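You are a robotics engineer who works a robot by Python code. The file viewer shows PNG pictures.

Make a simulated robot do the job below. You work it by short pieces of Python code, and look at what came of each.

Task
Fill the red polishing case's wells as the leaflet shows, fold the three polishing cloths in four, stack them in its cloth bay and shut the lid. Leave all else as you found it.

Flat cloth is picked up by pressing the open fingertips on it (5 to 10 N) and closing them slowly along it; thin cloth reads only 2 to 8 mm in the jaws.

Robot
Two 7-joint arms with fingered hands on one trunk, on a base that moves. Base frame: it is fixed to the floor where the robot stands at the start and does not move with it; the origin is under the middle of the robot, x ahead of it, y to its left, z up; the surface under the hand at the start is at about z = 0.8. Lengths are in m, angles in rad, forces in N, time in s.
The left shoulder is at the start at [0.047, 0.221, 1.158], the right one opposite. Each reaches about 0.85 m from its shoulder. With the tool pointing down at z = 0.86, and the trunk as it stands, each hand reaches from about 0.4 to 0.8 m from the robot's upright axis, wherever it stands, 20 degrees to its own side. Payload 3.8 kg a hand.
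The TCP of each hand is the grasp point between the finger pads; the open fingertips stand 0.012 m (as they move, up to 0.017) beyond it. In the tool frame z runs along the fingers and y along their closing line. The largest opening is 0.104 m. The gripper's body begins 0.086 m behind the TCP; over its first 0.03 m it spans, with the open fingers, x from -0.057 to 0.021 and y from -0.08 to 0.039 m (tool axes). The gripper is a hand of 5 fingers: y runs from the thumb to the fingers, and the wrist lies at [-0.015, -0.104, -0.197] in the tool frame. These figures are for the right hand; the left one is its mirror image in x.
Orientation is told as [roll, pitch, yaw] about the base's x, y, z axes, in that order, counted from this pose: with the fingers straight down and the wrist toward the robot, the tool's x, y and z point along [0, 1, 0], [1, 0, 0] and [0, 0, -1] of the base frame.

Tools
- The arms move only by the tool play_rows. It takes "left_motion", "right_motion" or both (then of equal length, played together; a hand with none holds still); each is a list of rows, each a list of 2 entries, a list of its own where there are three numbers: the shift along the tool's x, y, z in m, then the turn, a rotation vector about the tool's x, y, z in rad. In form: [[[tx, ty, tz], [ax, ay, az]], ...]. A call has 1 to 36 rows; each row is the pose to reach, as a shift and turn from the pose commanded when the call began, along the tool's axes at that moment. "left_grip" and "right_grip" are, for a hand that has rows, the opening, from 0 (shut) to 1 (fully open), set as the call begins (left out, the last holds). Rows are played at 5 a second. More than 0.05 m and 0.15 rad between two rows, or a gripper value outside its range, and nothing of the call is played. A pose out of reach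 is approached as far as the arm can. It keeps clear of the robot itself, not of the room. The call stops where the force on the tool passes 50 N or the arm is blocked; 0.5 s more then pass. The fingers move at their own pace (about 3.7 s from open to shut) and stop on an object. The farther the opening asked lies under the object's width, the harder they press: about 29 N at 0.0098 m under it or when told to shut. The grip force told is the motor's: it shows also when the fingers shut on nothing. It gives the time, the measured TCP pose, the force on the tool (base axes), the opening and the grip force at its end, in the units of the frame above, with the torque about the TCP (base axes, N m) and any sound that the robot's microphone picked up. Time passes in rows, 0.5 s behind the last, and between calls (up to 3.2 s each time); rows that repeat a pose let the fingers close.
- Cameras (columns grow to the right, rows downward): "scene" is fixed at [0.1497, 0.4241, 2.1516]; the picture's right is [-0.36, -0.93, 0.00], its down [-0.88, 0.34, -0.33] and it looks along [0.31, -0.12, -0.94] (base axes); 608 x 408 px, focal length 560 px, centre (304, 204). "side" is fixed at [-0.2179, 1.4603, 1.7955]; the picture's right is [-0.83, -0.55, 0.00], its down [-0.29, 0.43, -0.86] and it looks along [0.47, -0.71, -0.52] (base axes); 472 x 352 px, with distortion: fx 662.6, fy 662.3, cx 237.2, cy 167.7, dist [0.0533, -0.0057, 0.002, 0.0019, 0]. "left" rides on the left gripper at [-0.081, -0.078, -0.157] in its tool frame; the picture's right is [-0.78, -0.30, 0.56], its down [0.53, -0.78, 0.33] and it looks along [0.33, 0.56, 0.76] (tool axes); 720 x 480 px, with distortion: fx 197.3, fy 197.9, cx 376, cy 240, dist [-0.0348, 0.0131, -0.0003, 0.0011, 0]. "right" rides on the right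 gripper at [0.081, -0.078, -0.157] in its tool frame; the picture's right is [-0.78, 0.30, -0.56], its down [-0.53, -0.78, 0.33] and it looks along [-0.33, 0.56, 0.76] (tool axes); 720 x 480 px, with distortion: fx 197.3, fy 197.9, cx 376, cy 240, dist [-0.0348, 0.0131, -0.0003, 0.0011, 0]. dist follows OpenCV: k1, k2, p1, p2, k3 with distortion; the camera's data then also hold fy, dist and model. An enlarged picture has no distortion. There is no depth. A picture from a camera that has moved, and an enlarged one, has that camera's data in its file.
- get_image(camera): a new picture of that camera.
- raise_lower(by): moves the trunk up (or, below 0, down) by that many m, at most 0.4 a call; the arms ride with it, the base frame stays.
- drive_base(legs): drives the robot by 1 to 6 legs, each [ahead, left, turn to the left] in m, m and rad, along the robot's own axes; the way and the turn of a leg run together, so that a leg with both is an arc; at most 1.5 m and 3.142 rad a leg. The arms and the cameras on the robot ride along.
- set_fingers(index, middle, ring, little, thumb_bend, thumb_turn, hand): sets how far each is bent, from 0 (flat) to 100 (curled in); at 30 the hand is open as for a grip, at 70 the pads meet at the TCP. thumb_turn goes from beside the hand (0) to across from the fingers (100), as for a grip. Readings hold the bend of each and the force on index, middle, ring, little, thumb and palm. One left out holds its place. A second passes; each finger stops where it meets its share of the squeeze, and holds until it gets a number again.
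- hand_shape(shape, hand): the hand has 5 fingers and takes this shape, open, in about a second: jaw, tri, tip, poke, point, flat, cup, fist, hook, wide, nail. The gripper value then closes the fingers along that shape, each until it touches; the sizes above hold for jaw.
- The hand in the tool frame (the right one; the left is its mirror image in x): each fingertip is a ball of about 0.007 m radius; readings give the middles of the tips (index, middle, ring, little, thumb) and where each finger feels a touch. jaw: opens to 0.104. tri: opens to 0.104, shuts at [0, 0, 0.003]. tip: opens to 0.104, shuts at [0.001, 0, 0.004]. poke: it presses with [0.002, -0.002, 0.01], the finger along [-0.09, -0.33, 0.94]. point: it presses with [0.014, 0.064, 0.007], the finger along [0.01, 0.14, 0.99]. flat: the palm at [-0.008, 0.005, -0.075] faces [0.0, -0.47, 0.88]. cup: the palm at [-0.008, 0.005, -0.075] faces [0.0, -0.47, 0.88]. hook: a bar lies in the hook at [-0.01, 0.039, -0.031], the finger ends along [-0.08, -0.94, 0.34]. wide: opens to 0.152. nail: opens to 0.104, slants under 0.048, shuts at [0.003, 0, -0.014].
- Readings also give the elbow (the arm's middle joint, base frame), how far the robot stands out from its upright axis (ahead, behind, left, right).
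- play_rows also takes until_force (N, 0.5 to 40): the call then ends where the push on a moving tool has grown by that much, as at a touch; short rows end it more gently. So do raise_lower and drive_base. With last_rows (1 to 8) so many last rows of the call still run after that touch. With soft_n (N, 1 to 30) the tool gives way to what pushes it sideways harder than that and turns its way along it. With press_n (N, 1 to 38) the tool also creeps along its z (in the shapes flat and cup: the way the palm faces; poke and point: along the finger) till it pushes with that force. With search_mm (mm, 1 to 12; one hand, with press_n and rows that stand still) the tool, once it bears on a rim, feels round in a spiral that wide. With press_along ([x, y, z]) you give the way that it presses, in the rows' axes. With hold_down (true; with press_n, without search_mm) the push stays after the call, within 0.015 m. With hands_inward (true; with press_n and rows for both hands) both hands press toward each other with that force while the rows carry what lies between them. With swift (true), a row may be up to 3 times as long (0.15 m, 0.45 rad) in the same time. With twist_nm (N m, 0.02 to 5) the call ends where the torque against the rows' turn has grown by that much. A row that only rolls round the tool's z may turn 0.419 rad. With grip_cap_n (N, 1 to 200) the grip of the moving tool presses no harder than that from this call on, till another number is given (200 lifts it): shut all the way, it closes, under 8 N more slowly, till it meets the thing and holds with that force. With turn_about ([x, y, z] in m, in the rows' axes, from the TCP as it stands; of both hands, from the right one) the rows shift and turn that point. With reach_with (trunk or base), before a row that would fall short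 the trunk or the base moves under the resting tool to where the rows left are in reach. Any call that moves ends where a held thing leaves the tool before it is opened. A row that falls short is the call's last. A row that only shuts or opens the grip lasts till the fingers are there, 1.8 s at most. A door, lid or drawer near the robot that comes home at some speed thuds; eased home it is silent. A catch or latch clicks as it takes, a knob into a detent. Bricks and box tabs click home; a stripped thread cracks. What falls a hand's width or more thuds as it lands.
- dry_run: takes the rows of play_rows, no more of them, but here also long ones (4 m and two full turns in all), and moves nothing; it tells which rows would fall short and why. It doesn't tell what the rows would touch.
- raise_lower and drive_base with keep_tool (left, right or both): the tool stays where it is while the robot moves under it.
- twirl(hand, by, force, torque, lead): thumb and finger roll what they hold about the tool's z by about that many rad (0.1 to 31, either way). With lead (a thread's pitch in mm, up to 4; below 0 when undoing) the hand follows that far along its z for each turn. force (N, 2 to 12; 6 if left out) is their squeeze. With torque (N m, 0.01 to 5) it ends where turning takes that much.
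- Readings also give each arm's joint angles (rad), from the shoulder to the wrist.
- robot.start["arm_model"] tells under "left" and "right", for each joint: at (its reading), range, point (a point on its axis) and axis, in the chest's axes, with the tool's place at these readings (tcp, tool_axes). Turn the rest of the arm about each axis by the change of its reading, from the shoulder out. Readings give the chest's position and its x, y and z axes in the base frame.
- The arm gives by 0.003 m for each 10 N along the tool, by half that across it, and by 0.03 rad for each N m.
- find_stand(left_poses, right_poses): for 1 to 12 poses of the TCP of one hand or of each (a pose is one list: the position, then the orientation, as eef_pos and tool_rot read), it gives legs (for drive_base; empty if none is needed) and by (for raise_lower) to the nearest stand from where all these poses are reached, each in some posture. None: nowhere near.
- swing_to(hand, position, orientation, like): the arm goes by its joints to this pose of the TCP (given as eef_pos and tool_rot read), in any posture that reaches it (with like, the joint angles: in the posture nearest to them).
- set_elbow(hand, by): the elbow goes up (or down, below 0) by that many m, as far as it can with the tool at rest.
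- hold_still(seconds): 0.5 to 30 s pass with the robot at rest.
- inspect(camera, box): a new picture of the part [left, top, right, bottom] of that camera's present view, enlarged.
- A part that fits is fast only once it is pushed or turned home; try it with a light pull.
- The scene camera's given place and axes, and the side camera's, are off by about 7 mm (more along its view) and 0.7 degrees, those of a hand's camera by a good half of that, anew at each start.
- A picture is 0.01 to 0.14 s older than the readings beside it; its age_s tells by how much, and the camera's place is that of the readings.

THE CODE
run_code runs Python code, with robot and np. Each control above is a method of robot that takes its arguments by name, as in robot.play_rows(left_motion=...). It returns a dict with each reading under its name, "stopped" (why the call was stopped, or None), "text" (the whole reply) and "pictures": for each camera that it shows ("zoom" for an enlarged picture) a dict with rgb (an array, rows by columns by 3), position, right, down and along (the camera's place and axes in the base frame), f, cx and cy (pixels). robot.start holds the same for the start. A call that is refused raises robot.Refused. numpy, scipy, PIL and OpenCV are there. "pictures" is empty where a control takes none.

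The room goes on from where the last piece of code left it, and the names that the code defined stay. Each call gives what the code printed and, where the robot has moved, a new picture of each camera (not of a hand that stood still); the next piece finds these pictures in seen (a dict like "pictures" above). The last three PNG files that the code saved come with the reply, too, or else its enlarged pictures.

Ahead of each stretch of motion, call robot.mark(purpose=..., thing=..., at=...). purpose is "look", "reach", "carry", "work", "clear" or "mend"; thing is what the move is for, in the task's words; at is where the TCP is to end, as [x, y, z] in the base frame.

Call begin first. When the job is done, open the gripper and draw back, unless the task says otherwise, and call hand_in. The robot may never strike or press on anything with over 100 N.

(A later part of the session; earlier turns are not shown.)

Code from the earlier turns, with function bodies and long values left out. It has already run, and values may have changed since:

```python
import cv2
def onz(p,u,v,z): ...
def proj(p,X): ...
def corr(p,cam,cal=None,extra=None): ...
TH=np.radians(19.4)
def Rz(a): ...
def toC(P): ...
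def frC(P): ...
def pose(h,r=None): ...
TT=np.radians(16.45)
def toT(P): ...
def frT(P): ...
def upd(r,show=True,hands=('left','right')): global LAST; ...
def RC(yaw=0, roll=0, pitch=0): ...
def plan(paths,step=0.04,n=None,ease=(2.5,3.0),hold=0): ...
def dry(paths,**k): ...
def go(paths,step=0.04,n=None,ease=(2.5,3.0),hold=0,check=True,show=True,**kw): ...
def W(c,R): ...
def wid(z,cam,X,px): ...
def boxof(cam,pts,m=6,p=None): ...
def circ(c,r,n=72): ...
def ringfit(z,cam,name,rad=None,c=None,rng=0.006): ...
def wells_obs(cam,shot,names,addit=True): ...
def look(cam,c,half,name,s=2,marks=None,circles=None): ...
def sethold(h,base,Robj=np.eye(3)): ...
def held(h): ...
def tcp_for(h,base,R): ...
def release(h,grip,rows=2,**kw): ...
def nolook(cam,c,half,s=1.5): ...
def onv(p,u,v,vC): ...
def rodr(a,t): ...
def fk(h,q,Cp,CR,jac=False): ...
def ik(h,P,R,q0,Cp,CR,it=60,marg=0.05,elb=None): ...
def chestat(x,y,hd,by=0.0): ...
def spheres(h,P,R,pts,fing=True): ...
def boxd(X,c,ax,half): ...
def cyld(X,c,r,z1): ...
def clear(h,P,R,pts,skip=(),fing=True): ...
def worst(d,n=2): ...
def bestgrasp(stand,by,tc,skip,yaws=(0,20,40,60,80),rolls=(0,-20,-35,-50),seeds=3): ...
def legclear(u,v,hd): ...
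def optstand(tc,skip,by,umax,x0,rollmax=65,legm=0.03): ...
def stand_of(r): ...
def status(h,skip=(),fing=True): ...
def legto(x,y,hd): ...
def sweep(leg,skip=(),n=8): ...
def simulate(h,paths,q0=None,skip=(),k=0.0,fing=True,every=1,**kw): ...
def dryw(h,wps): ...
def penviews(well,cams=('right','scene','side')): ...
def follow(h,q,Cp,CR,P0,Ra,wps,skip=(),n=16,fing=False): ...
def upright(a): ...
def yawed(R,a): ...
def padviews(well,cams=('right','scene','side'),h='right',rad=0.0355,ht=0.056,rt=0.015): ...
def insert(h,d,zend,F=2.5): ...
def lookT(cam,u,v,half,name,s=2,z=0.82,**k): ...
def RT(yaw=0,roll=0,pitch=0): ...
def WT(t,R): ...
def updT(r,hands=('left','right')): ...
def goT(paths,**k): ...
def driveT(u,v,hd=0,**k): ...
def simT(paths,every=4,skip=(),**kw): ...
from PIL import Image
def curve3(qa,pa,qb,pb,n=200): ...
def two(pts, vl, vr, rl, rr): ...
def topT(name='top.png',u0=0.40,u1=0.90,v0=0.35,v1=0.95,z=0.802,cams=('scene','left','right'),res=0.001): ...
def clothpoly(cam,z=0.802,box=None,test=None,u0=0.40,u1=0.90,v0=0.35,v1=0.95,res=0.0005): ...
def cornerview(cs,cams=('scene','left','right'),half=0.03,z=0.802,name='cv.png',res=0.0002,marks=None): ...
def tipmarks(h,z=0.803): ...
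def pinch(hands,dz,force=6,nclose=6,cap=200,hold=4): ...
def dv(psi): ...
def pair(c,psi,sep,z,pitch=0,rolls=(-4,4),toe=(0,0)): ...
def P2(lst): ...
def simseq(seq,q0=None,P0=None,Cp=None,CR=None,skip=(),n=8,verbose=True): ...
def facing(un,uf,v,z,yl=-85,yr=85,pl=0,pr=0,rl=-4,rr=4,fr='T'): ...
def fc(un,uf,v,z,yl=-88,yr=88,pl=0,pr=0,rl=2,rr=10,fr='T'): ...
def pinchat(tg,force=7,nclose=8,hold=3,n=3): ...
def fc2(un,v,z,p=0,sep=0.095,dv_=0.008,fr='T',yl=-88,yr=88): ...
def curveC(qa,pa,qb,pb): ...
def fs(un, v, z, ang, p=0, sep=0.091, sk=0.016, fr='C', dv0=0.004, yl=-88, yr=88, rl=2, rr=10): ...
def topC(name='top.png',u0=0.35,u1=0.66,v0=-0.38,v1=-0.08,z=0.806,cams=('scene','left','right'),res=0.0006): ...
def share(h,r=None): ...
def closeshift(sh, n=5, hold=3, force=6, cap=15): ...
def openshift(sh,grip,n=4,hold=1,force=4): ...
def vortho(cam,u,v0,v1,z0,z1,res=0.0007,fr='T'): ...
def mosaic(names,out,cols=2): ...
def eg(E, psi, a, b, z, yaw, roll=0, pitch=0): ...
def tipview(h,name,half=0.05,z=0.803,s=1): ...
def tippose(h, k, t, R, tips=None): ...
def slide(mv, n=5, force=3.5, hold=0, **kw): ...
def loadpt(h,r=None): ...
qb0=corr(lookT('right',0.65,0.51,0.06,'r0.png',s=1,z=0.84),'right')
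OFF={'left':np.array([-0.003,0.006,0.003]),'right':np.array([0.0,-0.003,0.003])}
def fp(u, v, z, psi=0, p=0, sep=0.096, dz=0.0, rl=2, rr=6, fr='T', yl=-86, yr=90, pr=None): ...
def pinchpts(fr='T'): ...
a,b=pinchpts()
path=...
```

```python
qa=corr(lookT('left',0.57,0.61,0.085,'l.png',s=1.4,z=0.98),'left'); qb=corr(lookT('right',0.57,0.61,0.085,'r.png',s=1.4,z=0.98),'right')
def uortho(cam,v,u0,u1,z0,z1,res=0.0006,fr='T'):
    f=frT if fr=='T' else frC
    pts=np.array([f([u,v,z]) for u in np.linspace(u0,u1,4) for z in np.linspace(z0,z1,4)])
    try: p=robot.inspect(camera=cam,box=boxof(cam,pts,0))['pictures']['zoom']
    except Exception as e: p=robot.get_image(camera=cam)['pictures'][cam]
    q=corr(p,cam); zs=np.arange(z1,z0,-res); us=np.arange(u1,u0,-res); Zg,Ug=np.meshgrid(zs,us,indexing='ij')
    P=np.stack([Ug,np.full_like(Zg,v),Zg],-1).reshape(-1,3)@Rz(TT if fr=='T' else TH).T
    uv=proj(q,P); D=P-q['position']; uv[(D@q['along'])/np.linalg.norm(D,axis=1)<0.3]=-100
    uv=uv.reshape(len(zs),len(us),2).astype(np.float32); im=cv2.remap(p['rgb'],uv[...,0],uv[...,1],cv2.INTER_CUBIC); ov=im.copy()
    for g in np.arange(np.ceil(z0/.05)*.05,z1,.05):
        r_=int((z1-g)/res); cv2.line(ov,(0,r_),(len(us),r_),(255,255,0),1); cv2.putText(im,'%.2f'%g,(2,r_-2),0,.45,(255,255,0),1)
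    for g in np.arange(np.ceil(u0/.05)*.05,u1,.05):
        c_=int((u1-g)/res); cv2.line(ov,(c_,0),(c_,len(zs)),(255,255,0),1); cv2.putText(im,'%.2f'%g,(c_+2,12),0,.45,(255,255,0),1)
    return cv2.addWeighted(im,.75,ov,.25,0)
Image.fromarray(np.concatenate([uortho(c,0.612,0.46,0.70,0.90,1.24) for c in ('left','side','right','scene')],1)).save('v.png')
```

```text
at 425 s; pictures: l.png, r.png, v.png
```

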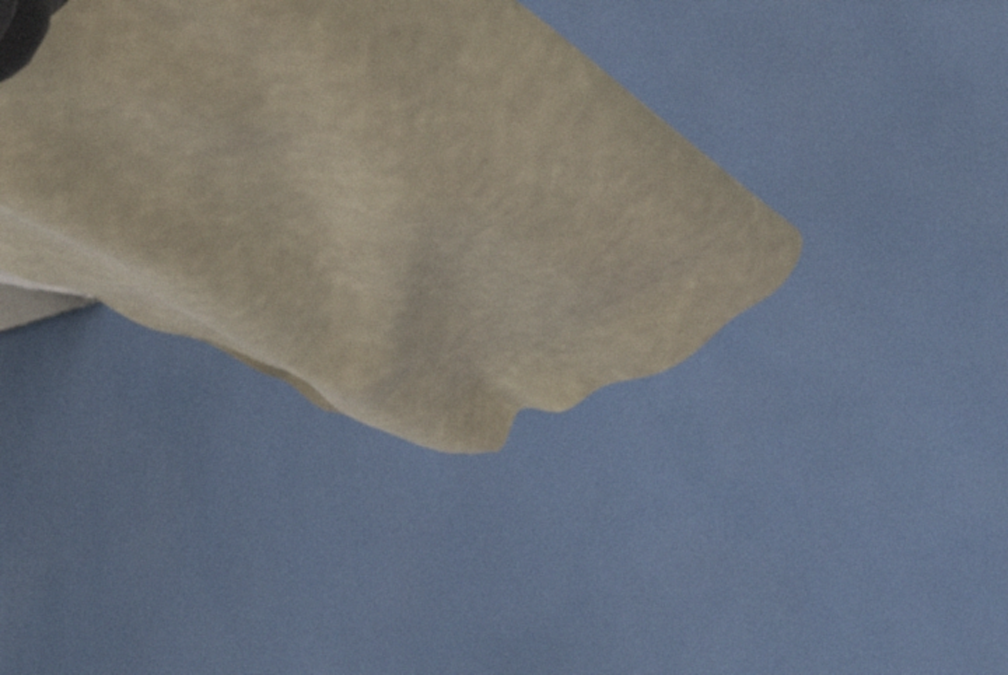

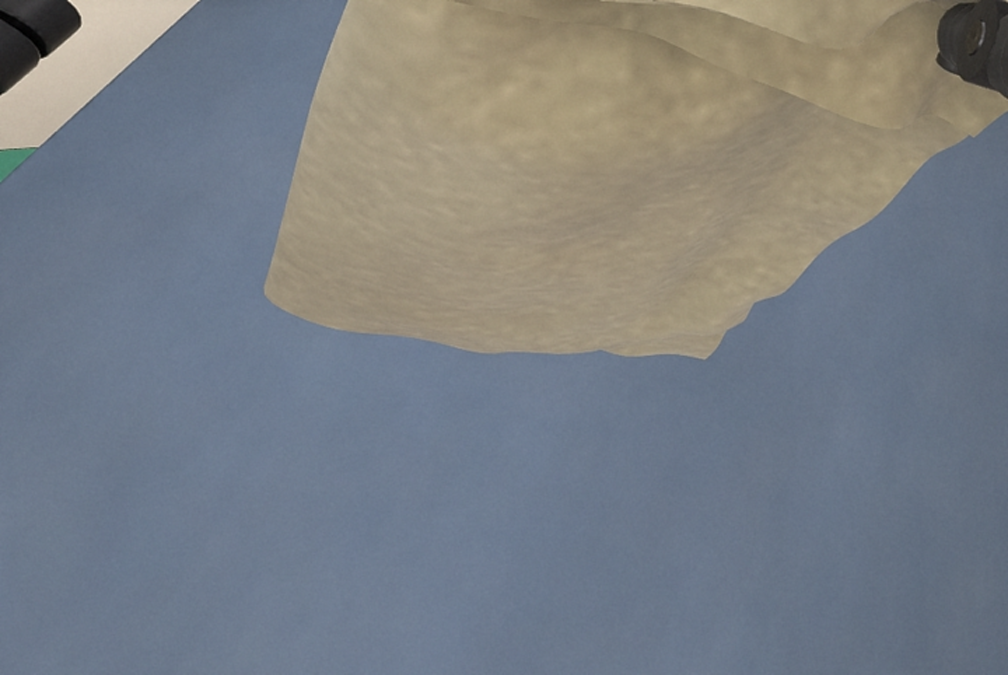

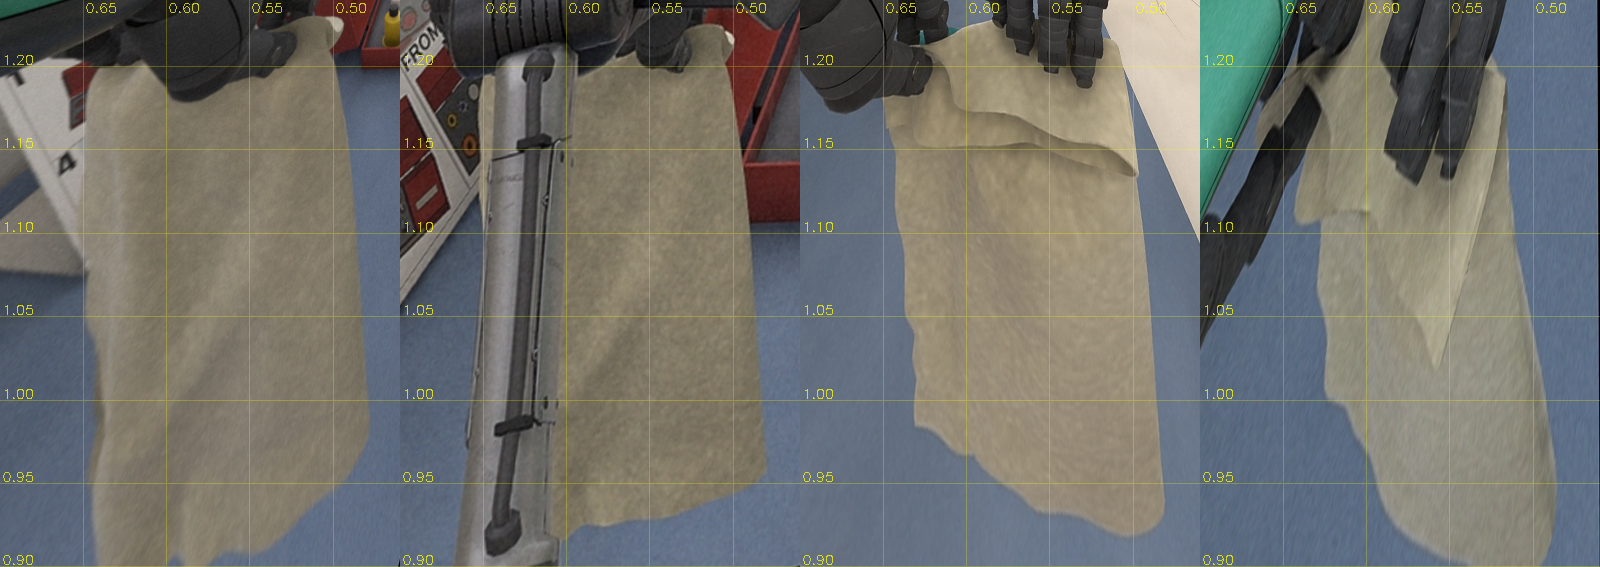

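```python
bC=frC([0.02,-0.16,0]); leg=legto(bC[0],bC[1],TH); print(leg); sweep(leg)
```

```text
[-0.11162636877735113, -0.8060097377610408, 0.04159387488689992]
0.12 [0.102 0.549] leg 0.777 [('left', array([0.55, 0.49, 1.21]), [('table', 0.262, 'elbow'), ('lid', 0.323, 'fing')]), ('right', array([0.64, 0.48, 1.21]), [('lid', 0.183, 'fore'), ('by', 0.202, 'elbow')])]
0.25 [0.09  0.448] leg 0.679 [('left', array([0.53, 0.39, 1.21]), [('lid', 0.257, 'fing'), ('table', 0.262, 'elbow')]), ('right', array([0.62, 0.38, 1.21]), [('lid', 0.178, 'thumb'), ('bw', 0.208, 'elbow')])]
0.38 [0.079 0.347] leg 0.583 [('left', array([0.51, 0.29, 1.21]), [('lid', 0.215, 'fing'), ('table', 0.262, 'elbow')]), ('right', array([0.61, 0.29, 1.21]), [('lid', 0.143, 'thumb'), ('penR', 0.214, 'elbow')])]
0.50 [0.067 0.246] leg 0.488 [('left', array([0.5 , 0.19, 1.21]), [('lid', 0.21, 'fing'), ('table', 0.262, 'elbow')]), ('right', array([0.59, 0.19, 1.21]), [('lid', 0.136, 'fing'), ('penR', 0.21, 'elbow')])]
0.62 [0.057 0.145] leg 0.394 [('left', array([0.48, 0.1 , 1.21]), [('lid', 0.222, 'fing'), ('table', 0.262, 'elbow')]), ('right', array([0.57, 0.09, 1.21]), [('lid', 0.144, 'fing'), ('penR', 0.24, 'elbow')])]
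0.75 [0.047 0.044] leg 0.304 [('left', array([ 0.47, -0.  ,  1.21]), [('lid', 0.235, 'fing'), ('table', 0.262, 'elbow')]), ('right', array([ 0.56, -0.01,  1.21]), [('lid', 0.154, 'fing'), ('case', 0.24, 'elbow')])]
0.88 [ 0.037 -0.057] leg 0.219 [('left', array([ 0.45, -0.1 ,  1.21]), [('case', 0.227, 'elbow'), ('lid', 0.247, 'fing')]), ('right', array([ 0.54, -0.11,  1.21]), [('lid', 0.163, 'fing'), ('case', 0.248, 'elbow')])]
1.00 [ 0.028 -0.159] leg 0.145 [('left', array([ 0.44, -0.2 ,  1.21]), [('case', 0.217, 'elbow'), ('padO', 0.223, 'elbow')]), ('right', array([ 0.53, -0.2 ,  1.21]), [('lid', 0.173, 'fing'), ('case', 0.284, 'elbow')])]
at 425 s; pictures: none, as the robot has not moved
```

```python
robot.mark(purpose='carry',thing='beige polishing cloth to the cloth bay',at=frC([0.53,-0.2,1.21]).tolist())
r=upd(robot.drive_base(legs=[leg])); x,y,h_=r['robot x, y, heading']; print(toC([x,y,0]),np.degrees(h_-TH)); print(pinchpts('C'))
Image.fromarray(np.concatenate([uortho(c,pinchpts('C')[0][1],0.36,0.62,0.90,1.24,fr='C') for c in ('left','side','right')],1)).save('v.png')
```

```text
t=430.0 stopped=None
 left C[ 0.4514 -0.1839  1.2107] rot[  2.3 -21.9 -85.9] F[-0.2, 0.0, 0.2] w=0.0030 ff=20.2 elbC[0.338 0.194 1.124] q[ 1.49  0.49 -0.7   1.82  1.77 -1.35 -0.22]
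 right C[ 0.5455 -0.1852  1.2133] rot[ 10.5 -21.6  86.9] F[-0.2, 0.0, 0.0] w=0.0000 ff=20.5 elbC[ 0.362 -0.484  1.15 ] q[ 1.59  0.47 -0.72  1.26  2.   -1.58 -0.53]
[ 0.0384 -0.1616  0.    ] 1.5702553017881309
[array([ 0.4491, -0.1908,  1.21  ]), array([ 0.5449, -0.1869,  1.2095])]
at 430 s; pictures: scene, right, left, side, v.png
```

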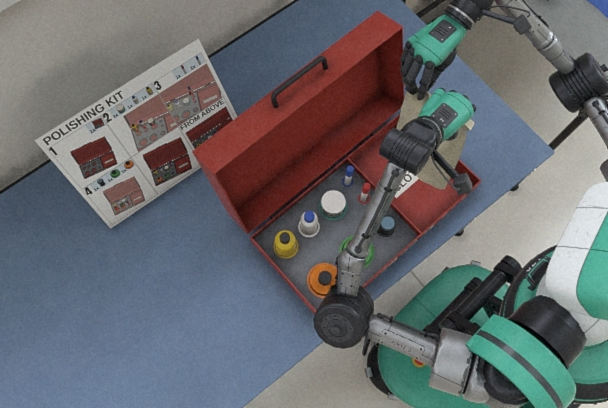

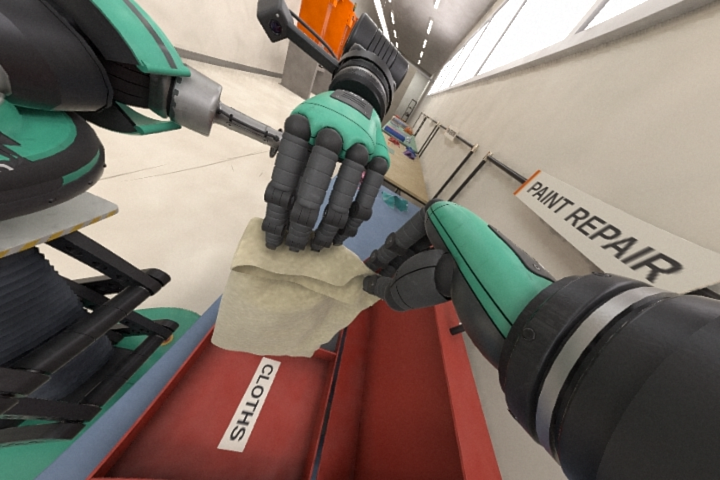

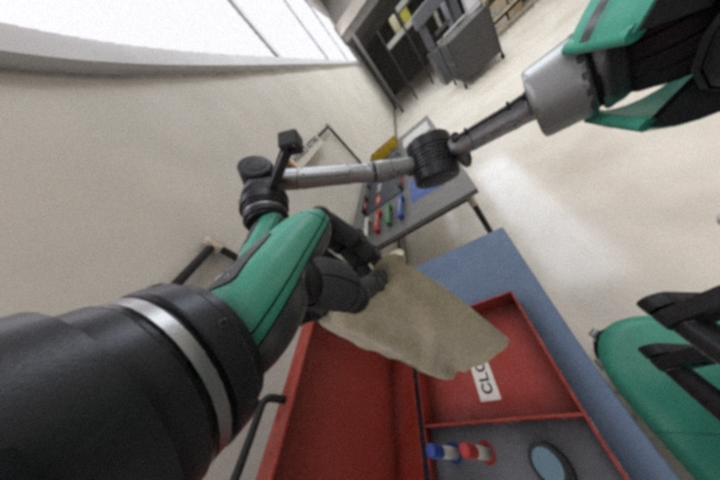

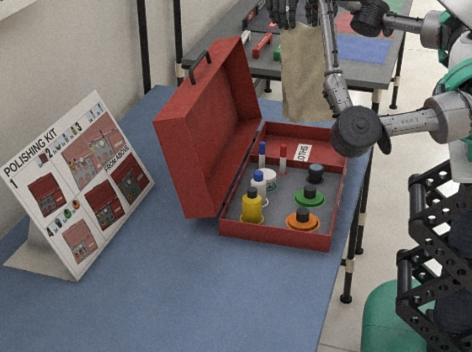

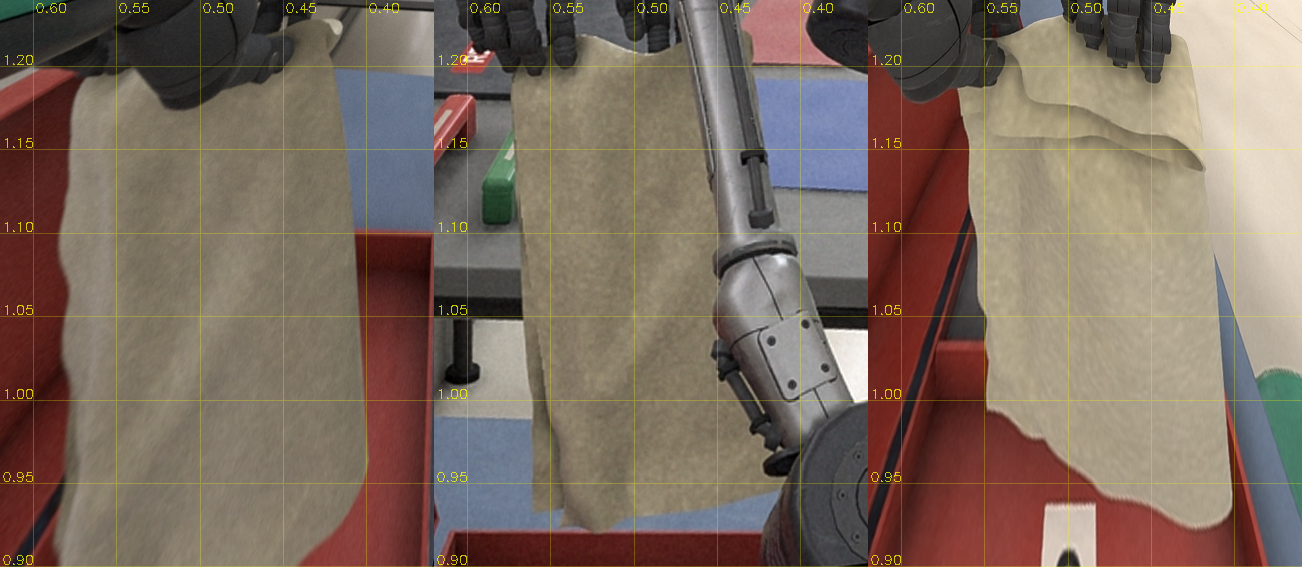

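```python
def fq(v,z,ang,pl=0,pr=None,u=0.495,sk=0.011,sep=0.095,rl=2,rr=8,yl=-86,yr=90):
    # facing grip over the bay; ang: direction of the strip toward its held end (90 up, 0 left, 180 right)
    t=np.array([0,np.cos(np.radians(ang)),np.sin(np.radians(ang))])*sk/2; s=np.sqrt(sep**2-sk**2)/2; c=np.array([u,v,z])
    Rl=RC(yl,rl,pl); Rr=RC(yr,rr,pl if pr is None else pr)
    return (frC(c-[s,0,0]-t)-Rl@OFF['left'],Rl),(frC(c+[s,0,0]+t)-Rr@OFF['right'],Rr)
A=[fq(-0.29,1.20,90,-22,-19,rr=10),fq(-0.37,1.16,90,-21,-14,rr=10),fq(-0.38,1.085,90,-17,-8,rr=9)]
B=[fq(-0.30,1.072,75,-14,-9),fq(-0.22,1.035,65,-9,-9),fq(-0.15,0.99,60,-4,-8)]
simT(P2(A+B),step=0.035); print(dry(P2(A+B),step=0.035))
Cc=[fq(-0.15,0.935,85,-2,-4),fq(-0.19,0.915,115,-4,0),fq(-0.228,0.89,140,-7,3),fq(-0.258,0.855,160,-8,5),fq(-0.265,0.822,175,-3,2,rr=4)]
simseq([('a%d'%i,p) for i,p in enumerate(A+B+Cc)]);
```

```text
sim rows 18 err 0.000 room (0.091, 'right', 17, 'lid', 'wrist') hands (0.027, 0, 'fing', 'fing') {'left': array([ 1.26,  0.7 , -1.03,  2.  ,  1.58, -1.24, -0.37]), 'right': array([ 1.29,  0.47, -0.92,  1.45,  1.73, -1.42, -0.64])}
every row is in reach (18 rows)
a0       err 0.000 (0.187, 'right', 'lid', 'hand') (0.027, 'fing', 'fing') [ 1.55  0.27 -0.86  1.72  1.62 -1.23 -0.15] [ 1.57  0.64 -0.67  1.24  2.06 -1.75 -0.61]
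a1       err 0.000 (0.165, 'right', 'lid', 'hand') (0.028, 'fing', 'fing') [ 1.55  0.08 -0.99  1.59  1.5  -1.13 -0.13] [ 1.53  0.76 -0.67  1.2   2.05 -1.89 -0.76]
a2       err 0.000 (0.125, 'right', 'lid', 'hand') (0.028, 'fing', 'fing') [ 1.47  0.08 -1.1   1.6   1.42 -1.08 -0.14] [ 1.39  0.83 -0.71  1.32  1.98 -1.83 -0.86]
a3       err 0.000 (0.113, 'right', 'lid', 'hand') (0.03, 'fing', 'fing') [ 1.42  0.3  -1.06  1.79  1.49 -1.15 -0.17] [ 1.36  0.74 -0.74  1.44  1.94 -1.68 -0.75]
a4       err 0.000 (0.102, 'right', 'lid', 'hand') (0.03, 'fing', 'thumb') [ 1.35  0.51 -1.03  1.92  1.55 -1.22 -0.26] [ 1.32  0.61 -0.82  1.48  1.84 -1.53 -0.67]
a5       err 0.000 (0.091, 'right', 'lid', 'wrist') (0.027, 'fing', 'thumb') [ 1.26  0.7  -1.03  2.    1.58 -1.24 -0.37] [ 1.29  0.47 -0.92  1.45  1.73 -1.42 -0.64]
a6       err 0.000 (0.076, 'right', 'lid', 'wrist') (0.027, 'fing', 'thumb') [ 1.19  0.71 -1.1   1.99  1.49 -1.18 -0.41] [ 1.24  0.46 -0.98  1.43  1.67 -1.39 -0.69]
a7       err 0.000 (0.071, 'right', 'lid', 'wrist') (0.028, 'fing', 'thumb') [ 1.16  0.62 -1.14  1.94  1.41 -1.12 -0.38] [ 1.22  0.54 -0.99  1.45  1.66 -1.43 -0.73]
a8       err 0.000 (0.065, 'right', 'lid', 'wrist') (0.028, 'hand', 'hand') [ 1.12  0.54 -1.18  1.88  1.35 -1.03 -0.39] [ 1.19  0.61 -1.    1.45  1.65 -1.45 -0.8 ]
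a9       err 0.000 (0.057, 'right', 'lid', 'hand') (0.029, 'hand', 'hand') [ 1.07  0.46 -1.23  1.8   1.28 -0.96 -0.4 ] [ 1.14  0.65 -1.02  1.43  1.63 -1.43 -0.88]
a10      err 0.000 (0.026, 'right', 'case', 'hand') (0.022, 'hand', 'hand') [ 1.08  0.39 -1.29  1.72  1.21 -0.99 -0.37] [ 1.05  0.7  -1.01  1.47  1.62 -1.31 -0.97]
at 434 s; pictures: scene, side
```

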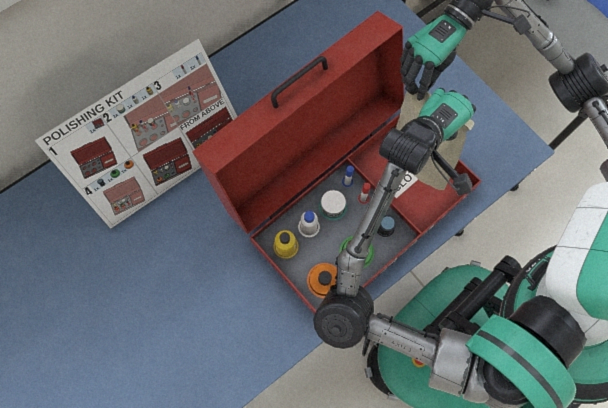

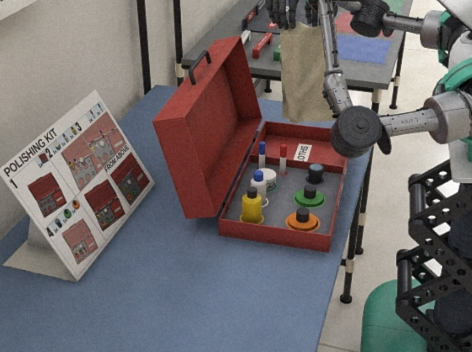

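```python
robot.mark(purpose='work',thing='beige polishing cloth, second fold in the cloth bay',at=frC([0.54,-0.15,0.99]).tolist())
A=[fq(-0.285,1.20,90,-22,-19,rr=10),fq(-0.36,1.16,90,-21,-14,rr=10),fq(-0.365,1.088,90,-17,-8,rr=9)]
B=[fq(-0.295,1.072,75,-14,-9),fq(-0.22,1.035,65,-9,-9),fq(-0.15,0.99,60,-4,-8)]
go(P2(A+B),step=0.028,hold=1)
def baylook(z=0.82,v=-0.23,half=0.12):
    look('left',frC([0.49,v,z]),half,'l.png',1); look('right',frC([0.49,v,z]),half,'r.png',1); look('side',frC([0.49,v,z+0.03]),half+0.02,'s.png',1.36); look('scene',frC([0.49,v,z]),half+0.02,'c.png',1.18)
    mosaic(['l.png','r.png','s.png','c.png'],'m.png')
baylook(); topC(); Image.open('m.png').save('m.png')
```

```text
t=438.5 stopped=None
 left C[ 0.4511 -0.1463  0.9885] rot[  2.1  -3.8 -86.1] F[-0.2, -0.2, 0.2] w=0.0029 ff=19.9 elbC[0.295 0.24  1.066] q[ 1.25  0.69 -1.01  2.    1.57 -1.26 -0.37]
 right C[ 0.5422 -0.1456  0.9983] rot[ 8.2 -7.9 88.9] F[-0.1, -0.2, -0.2] w=0.0000 ff=20.0 elbC[ 0.348 -0.481  1.067] q[ 1.3   0.47 -0.92  1.45  1.74 -1.42 -0.64]
  * left joints allow a turn about the tool's z of: [2.793, -3.665]
  * right joints allow a turn about the tool's z of: [3.665, -1.047]
at 438 s; pictures: scene, right, left, side, c.png, top.png, m.png
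```

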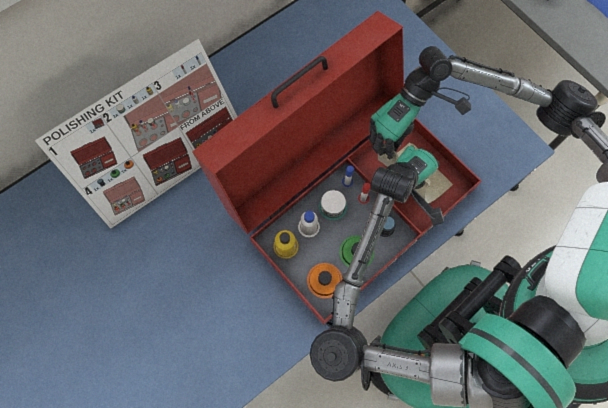

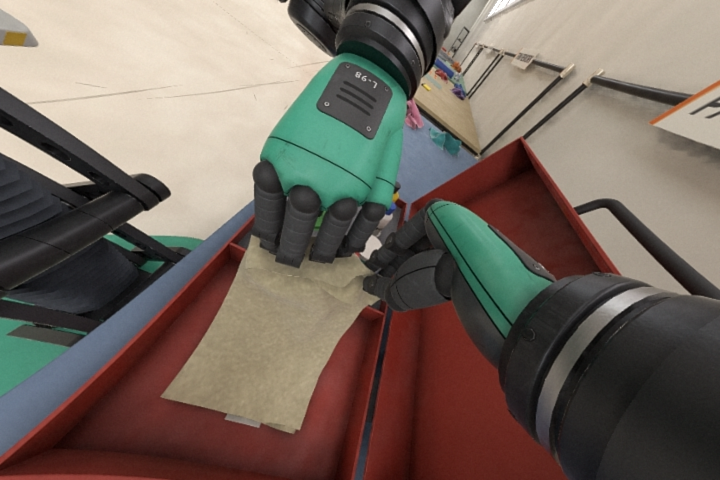

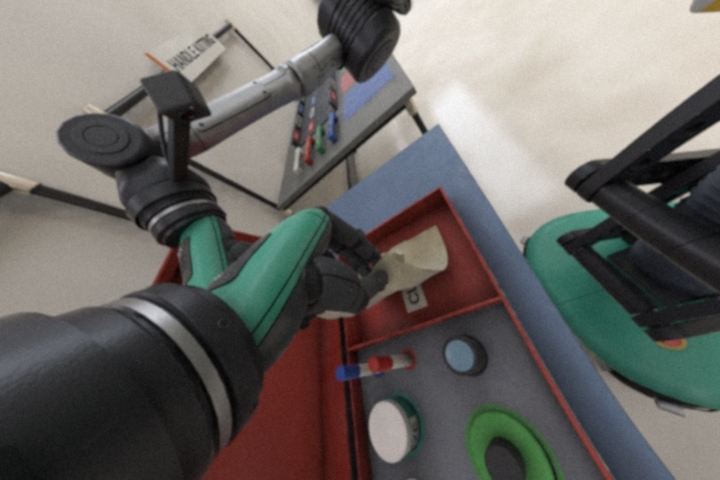

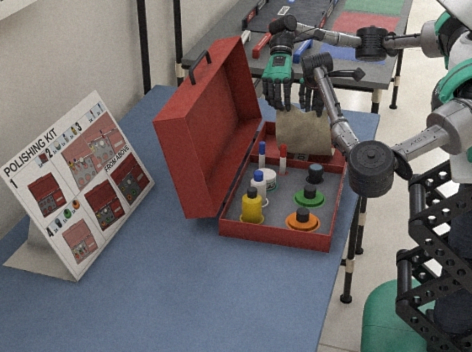

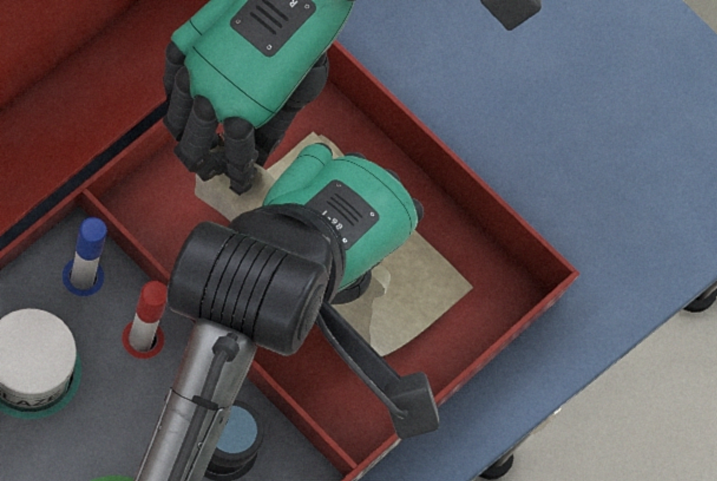

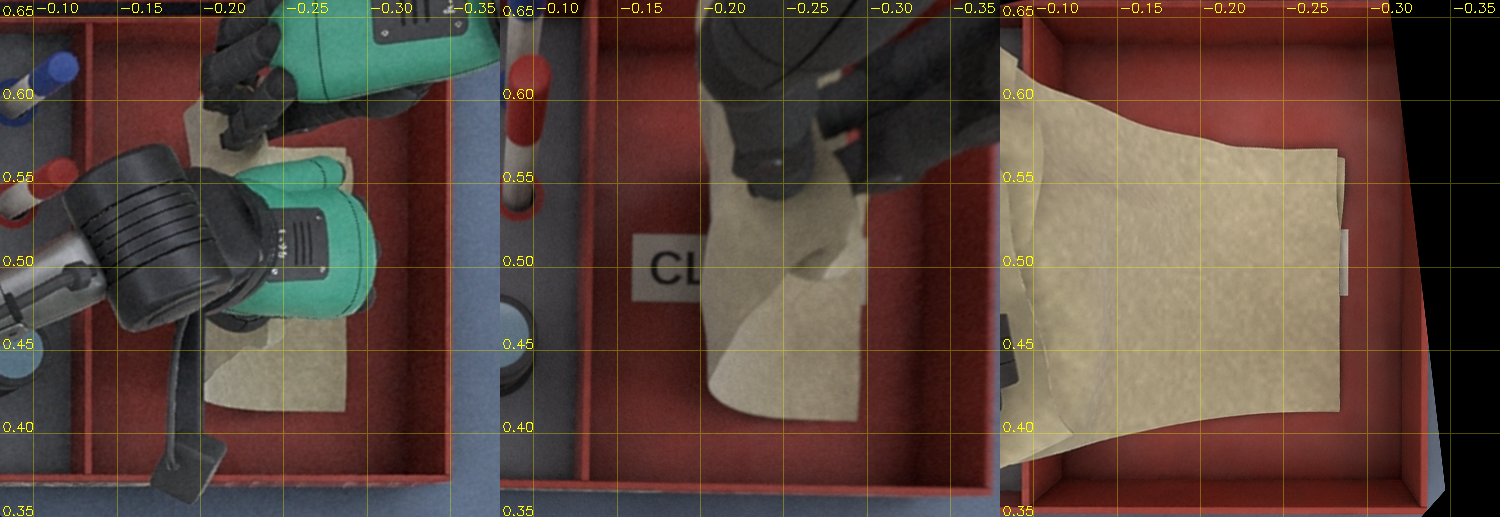

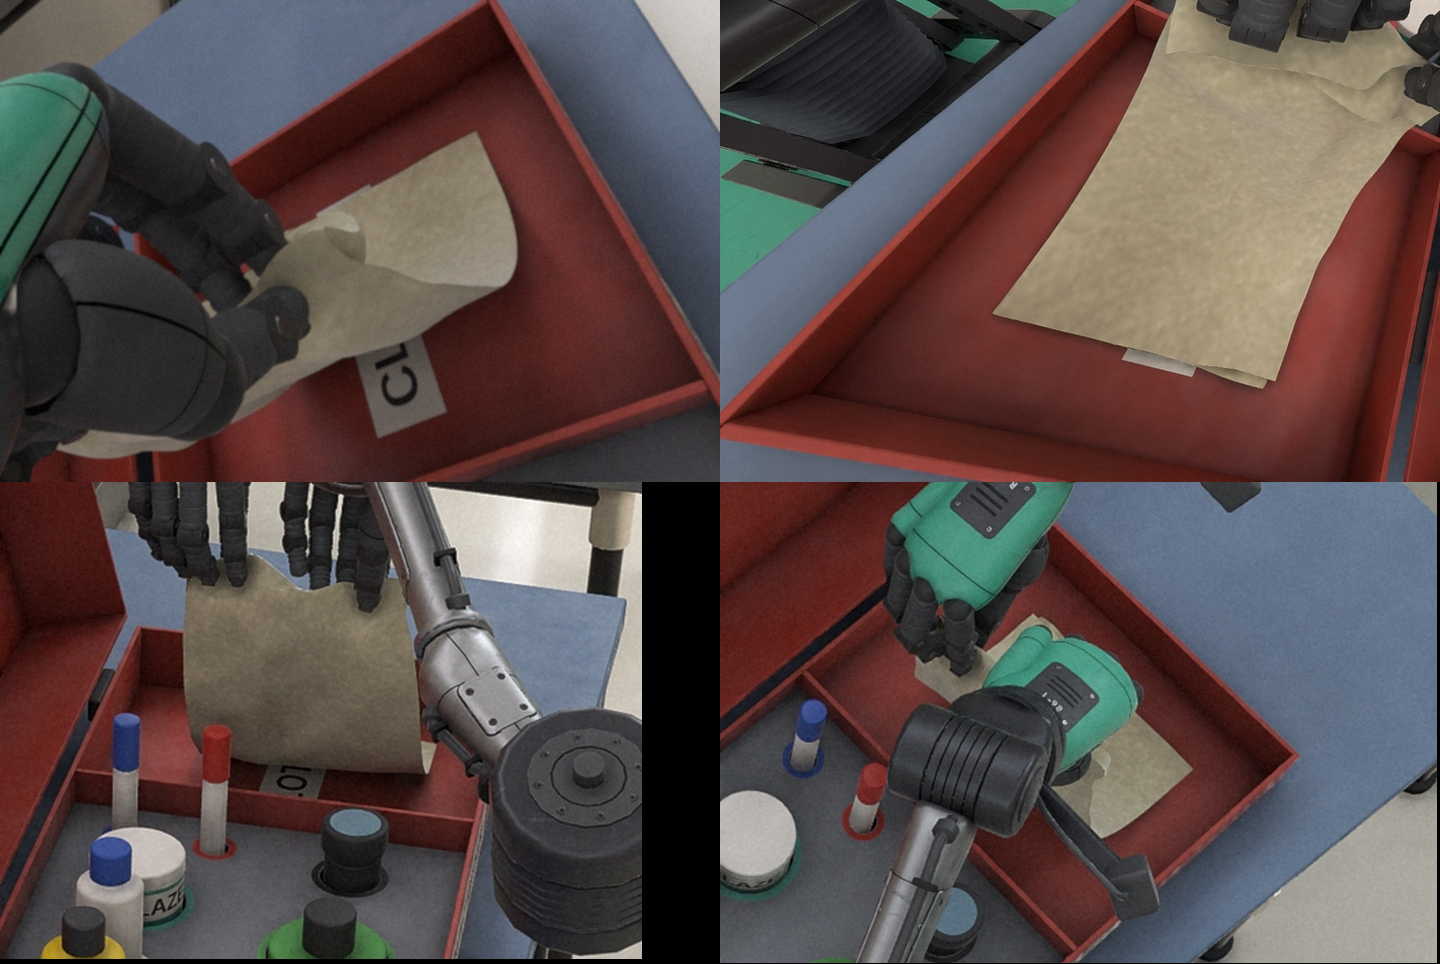

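```python
robot.mark(purpose='work',thing='beige polishing cloth, second fold in the cloth bay',at=frC([0.535,-0.245,0.85]).tolist())
Cc=[fq(-0.153,0.95,75,-3,-5,u=0.493),fq(-0.175,0.917,105,-5,0,u=0.491),fq(-0.212,0.89,135,-8,4,u=0.489),fq(-0.24,0.858,158,-10,7,u=0.487,rr=6)]
simT(P2(Cc),step=0.02)
go(P2(Cc),step=0.02,hold=1)
baylook(half=0.09); topC(); Image.open('m.png').save('m.png')
```

```text
sim rows 12 err 0.000 room (0.06, 'left', 11, 'case', 'hand') hands (0.026, 10, 'hand', 'hand') {'left': array([ 1.02,  0.53, -1.19,  1.87,  1.3 , -0.95, -0.43]), 'right': array([ 1.16,  0.64, -1.06,  1.51,  1.58, -1.4 , -0.8 ])}
t=441.2 stopped=None
 left C[ 0.4421 -0.2291  0.8576] rot[  2.2 -10.  -86.5] F[1.4, -0.5, 0.7] w=0.0029 ff=20.2 elbC[0.286 0.197 1.   ] q[ 1.02  0.53 -1.19  1.87  1.3  -0.95 -0.43]
 right C[ 0.5343 -0.2412  0.8627] rot[ 6.2  6.7 90.6] F[-1.7, 0.3, -0.5] w=0.0000 ff=20.4 elbC[ 0.312 -0.523  1.037] q[ 1.14  0.64 -1.03  1.51  1.57 -1.42 -0.8 ]
  * left joints allow a turn about the tool's z of: [1.92, -2.094]
  * right joints allow a turn about the tool's z of: [2.094, -2.094]
at 444 s; pictures: scene, right, left, side, c.png, top.png, m.png
```

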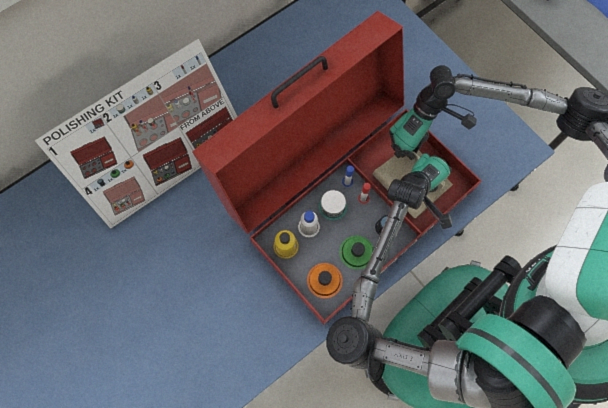

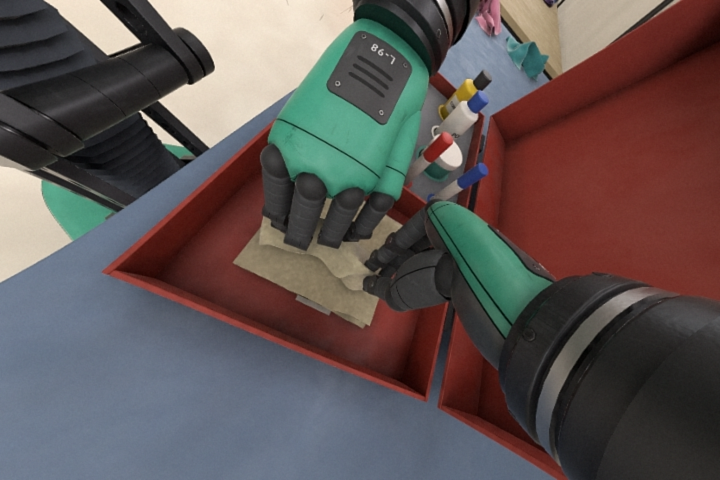

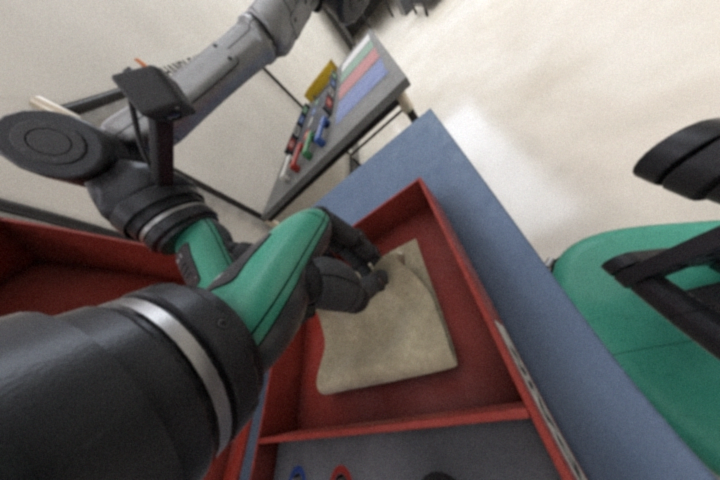

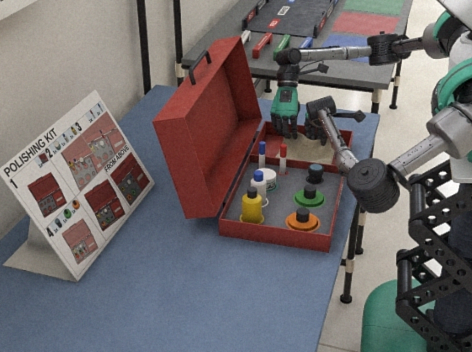

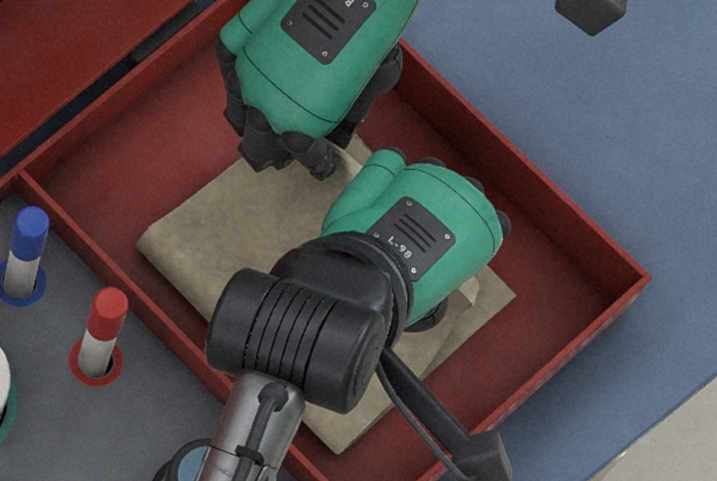

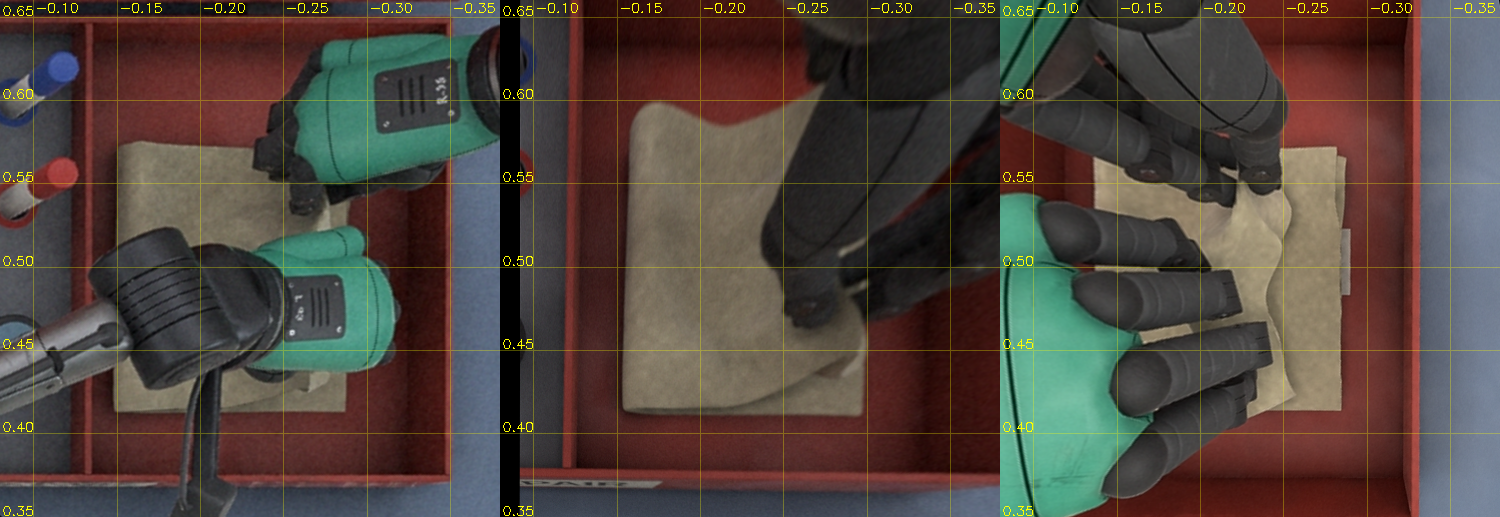

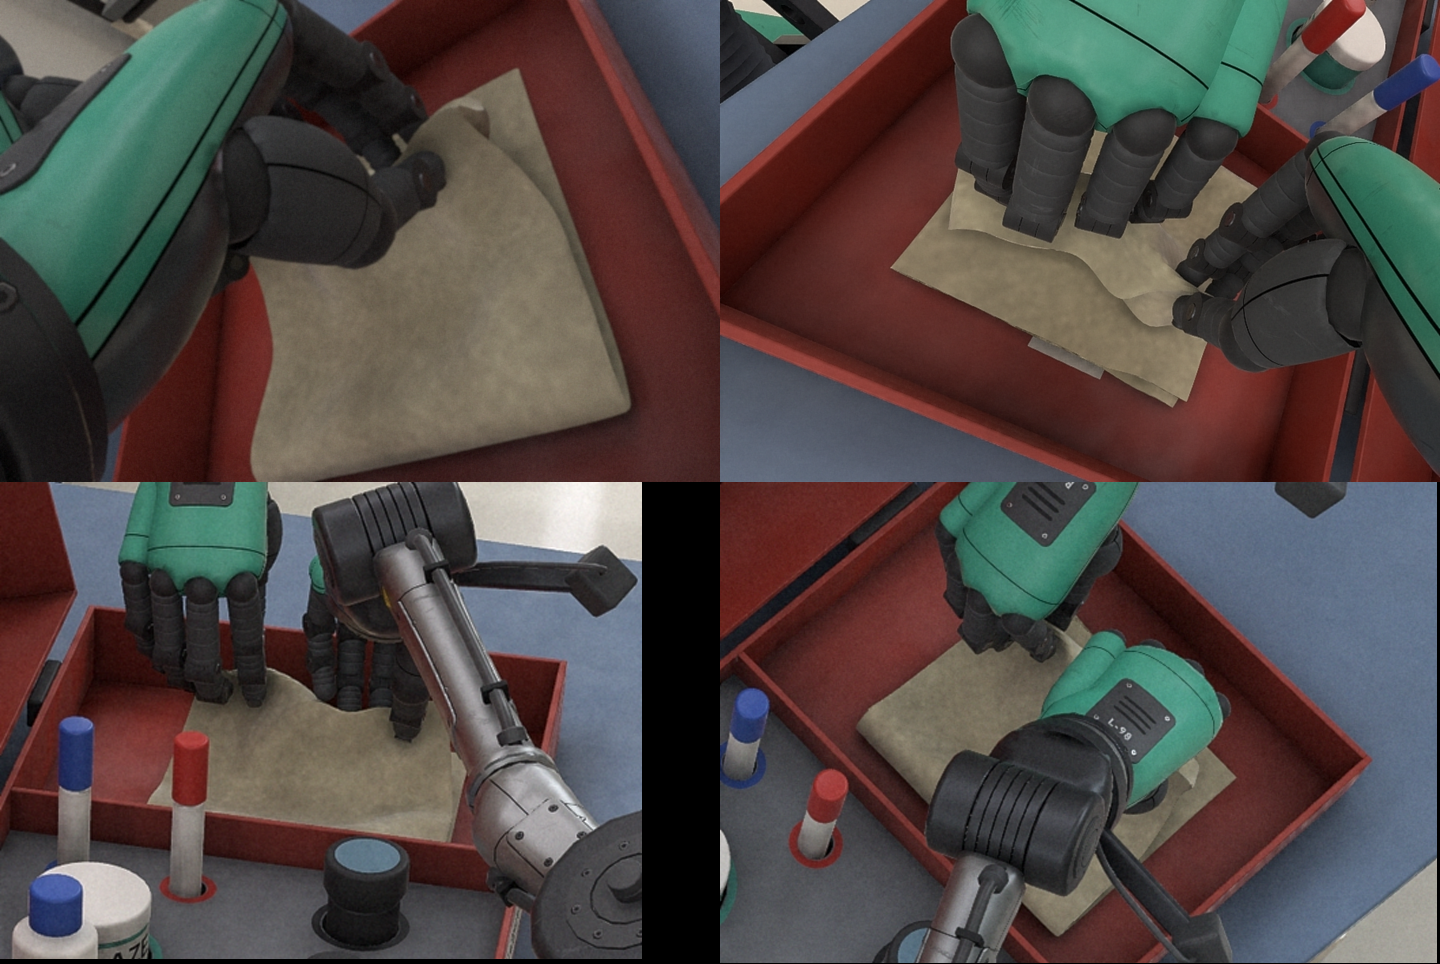

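```python
D=[fq(-0.253,0.85,160,-10,7,u=0.486,rr=5,sep=0.093),fq(-0.25,0.836,168,-7,5,u=0.486,rr=4,sep=0.093),fq(-0.239,0.823,178,-2,1,u=0.486,rr=3,sep=0.093)]
simT(P2(D),step=0.01)
go(P2(D),n=6,hold=1)
baylook(half=0.07,v=-0.25); topC(); Image.open('m.png').save('m.png')
```

```text
sim rows 9 err 0.000 room (0.027, 'right', 7, 'case', 'hand') hands (0.018, 7, 'hand', 'hand') {'left': array([ 1.06,  0.47, -1.27,  1.8 ,  1.21, -1.02, -0.37]), 'right': array([ 1.02,  0.69, -1.  ,  1.53,  1.58, -1.27, -0.91])}
t=449.3 stopped=None
 left C[ 0.4413 -0.2275  0.8269] rot[  2.   -2.1 -85.9] F[1.6, -1.8, 3.3] w=0.0029 ff=19.8 elbC[0.296 0.179 1.001] q[ 1.05  0.47 -1.26  1.81  1.21 -1.02 -0.37]
 right C[ 0.532  -0.2408  0.8278] rot[ 2.7  1.3 90.2] F[-2.5, 1.8, 3.9] w=0.0000 ff=20.4 elbC[ 0.292 -0.537  1.022] q[ 1.03  0.69 -1.02  1.53  1.58 -1.26 -0.91]
  * left joints allow a turn about the tool's z of: [1.745, -1.92]
  * right joints allow a turn about the tool's z of: [1.92, -2.269]
at 452 s; pictures: scene, right, left, side, c.png, top.png, m.png
```

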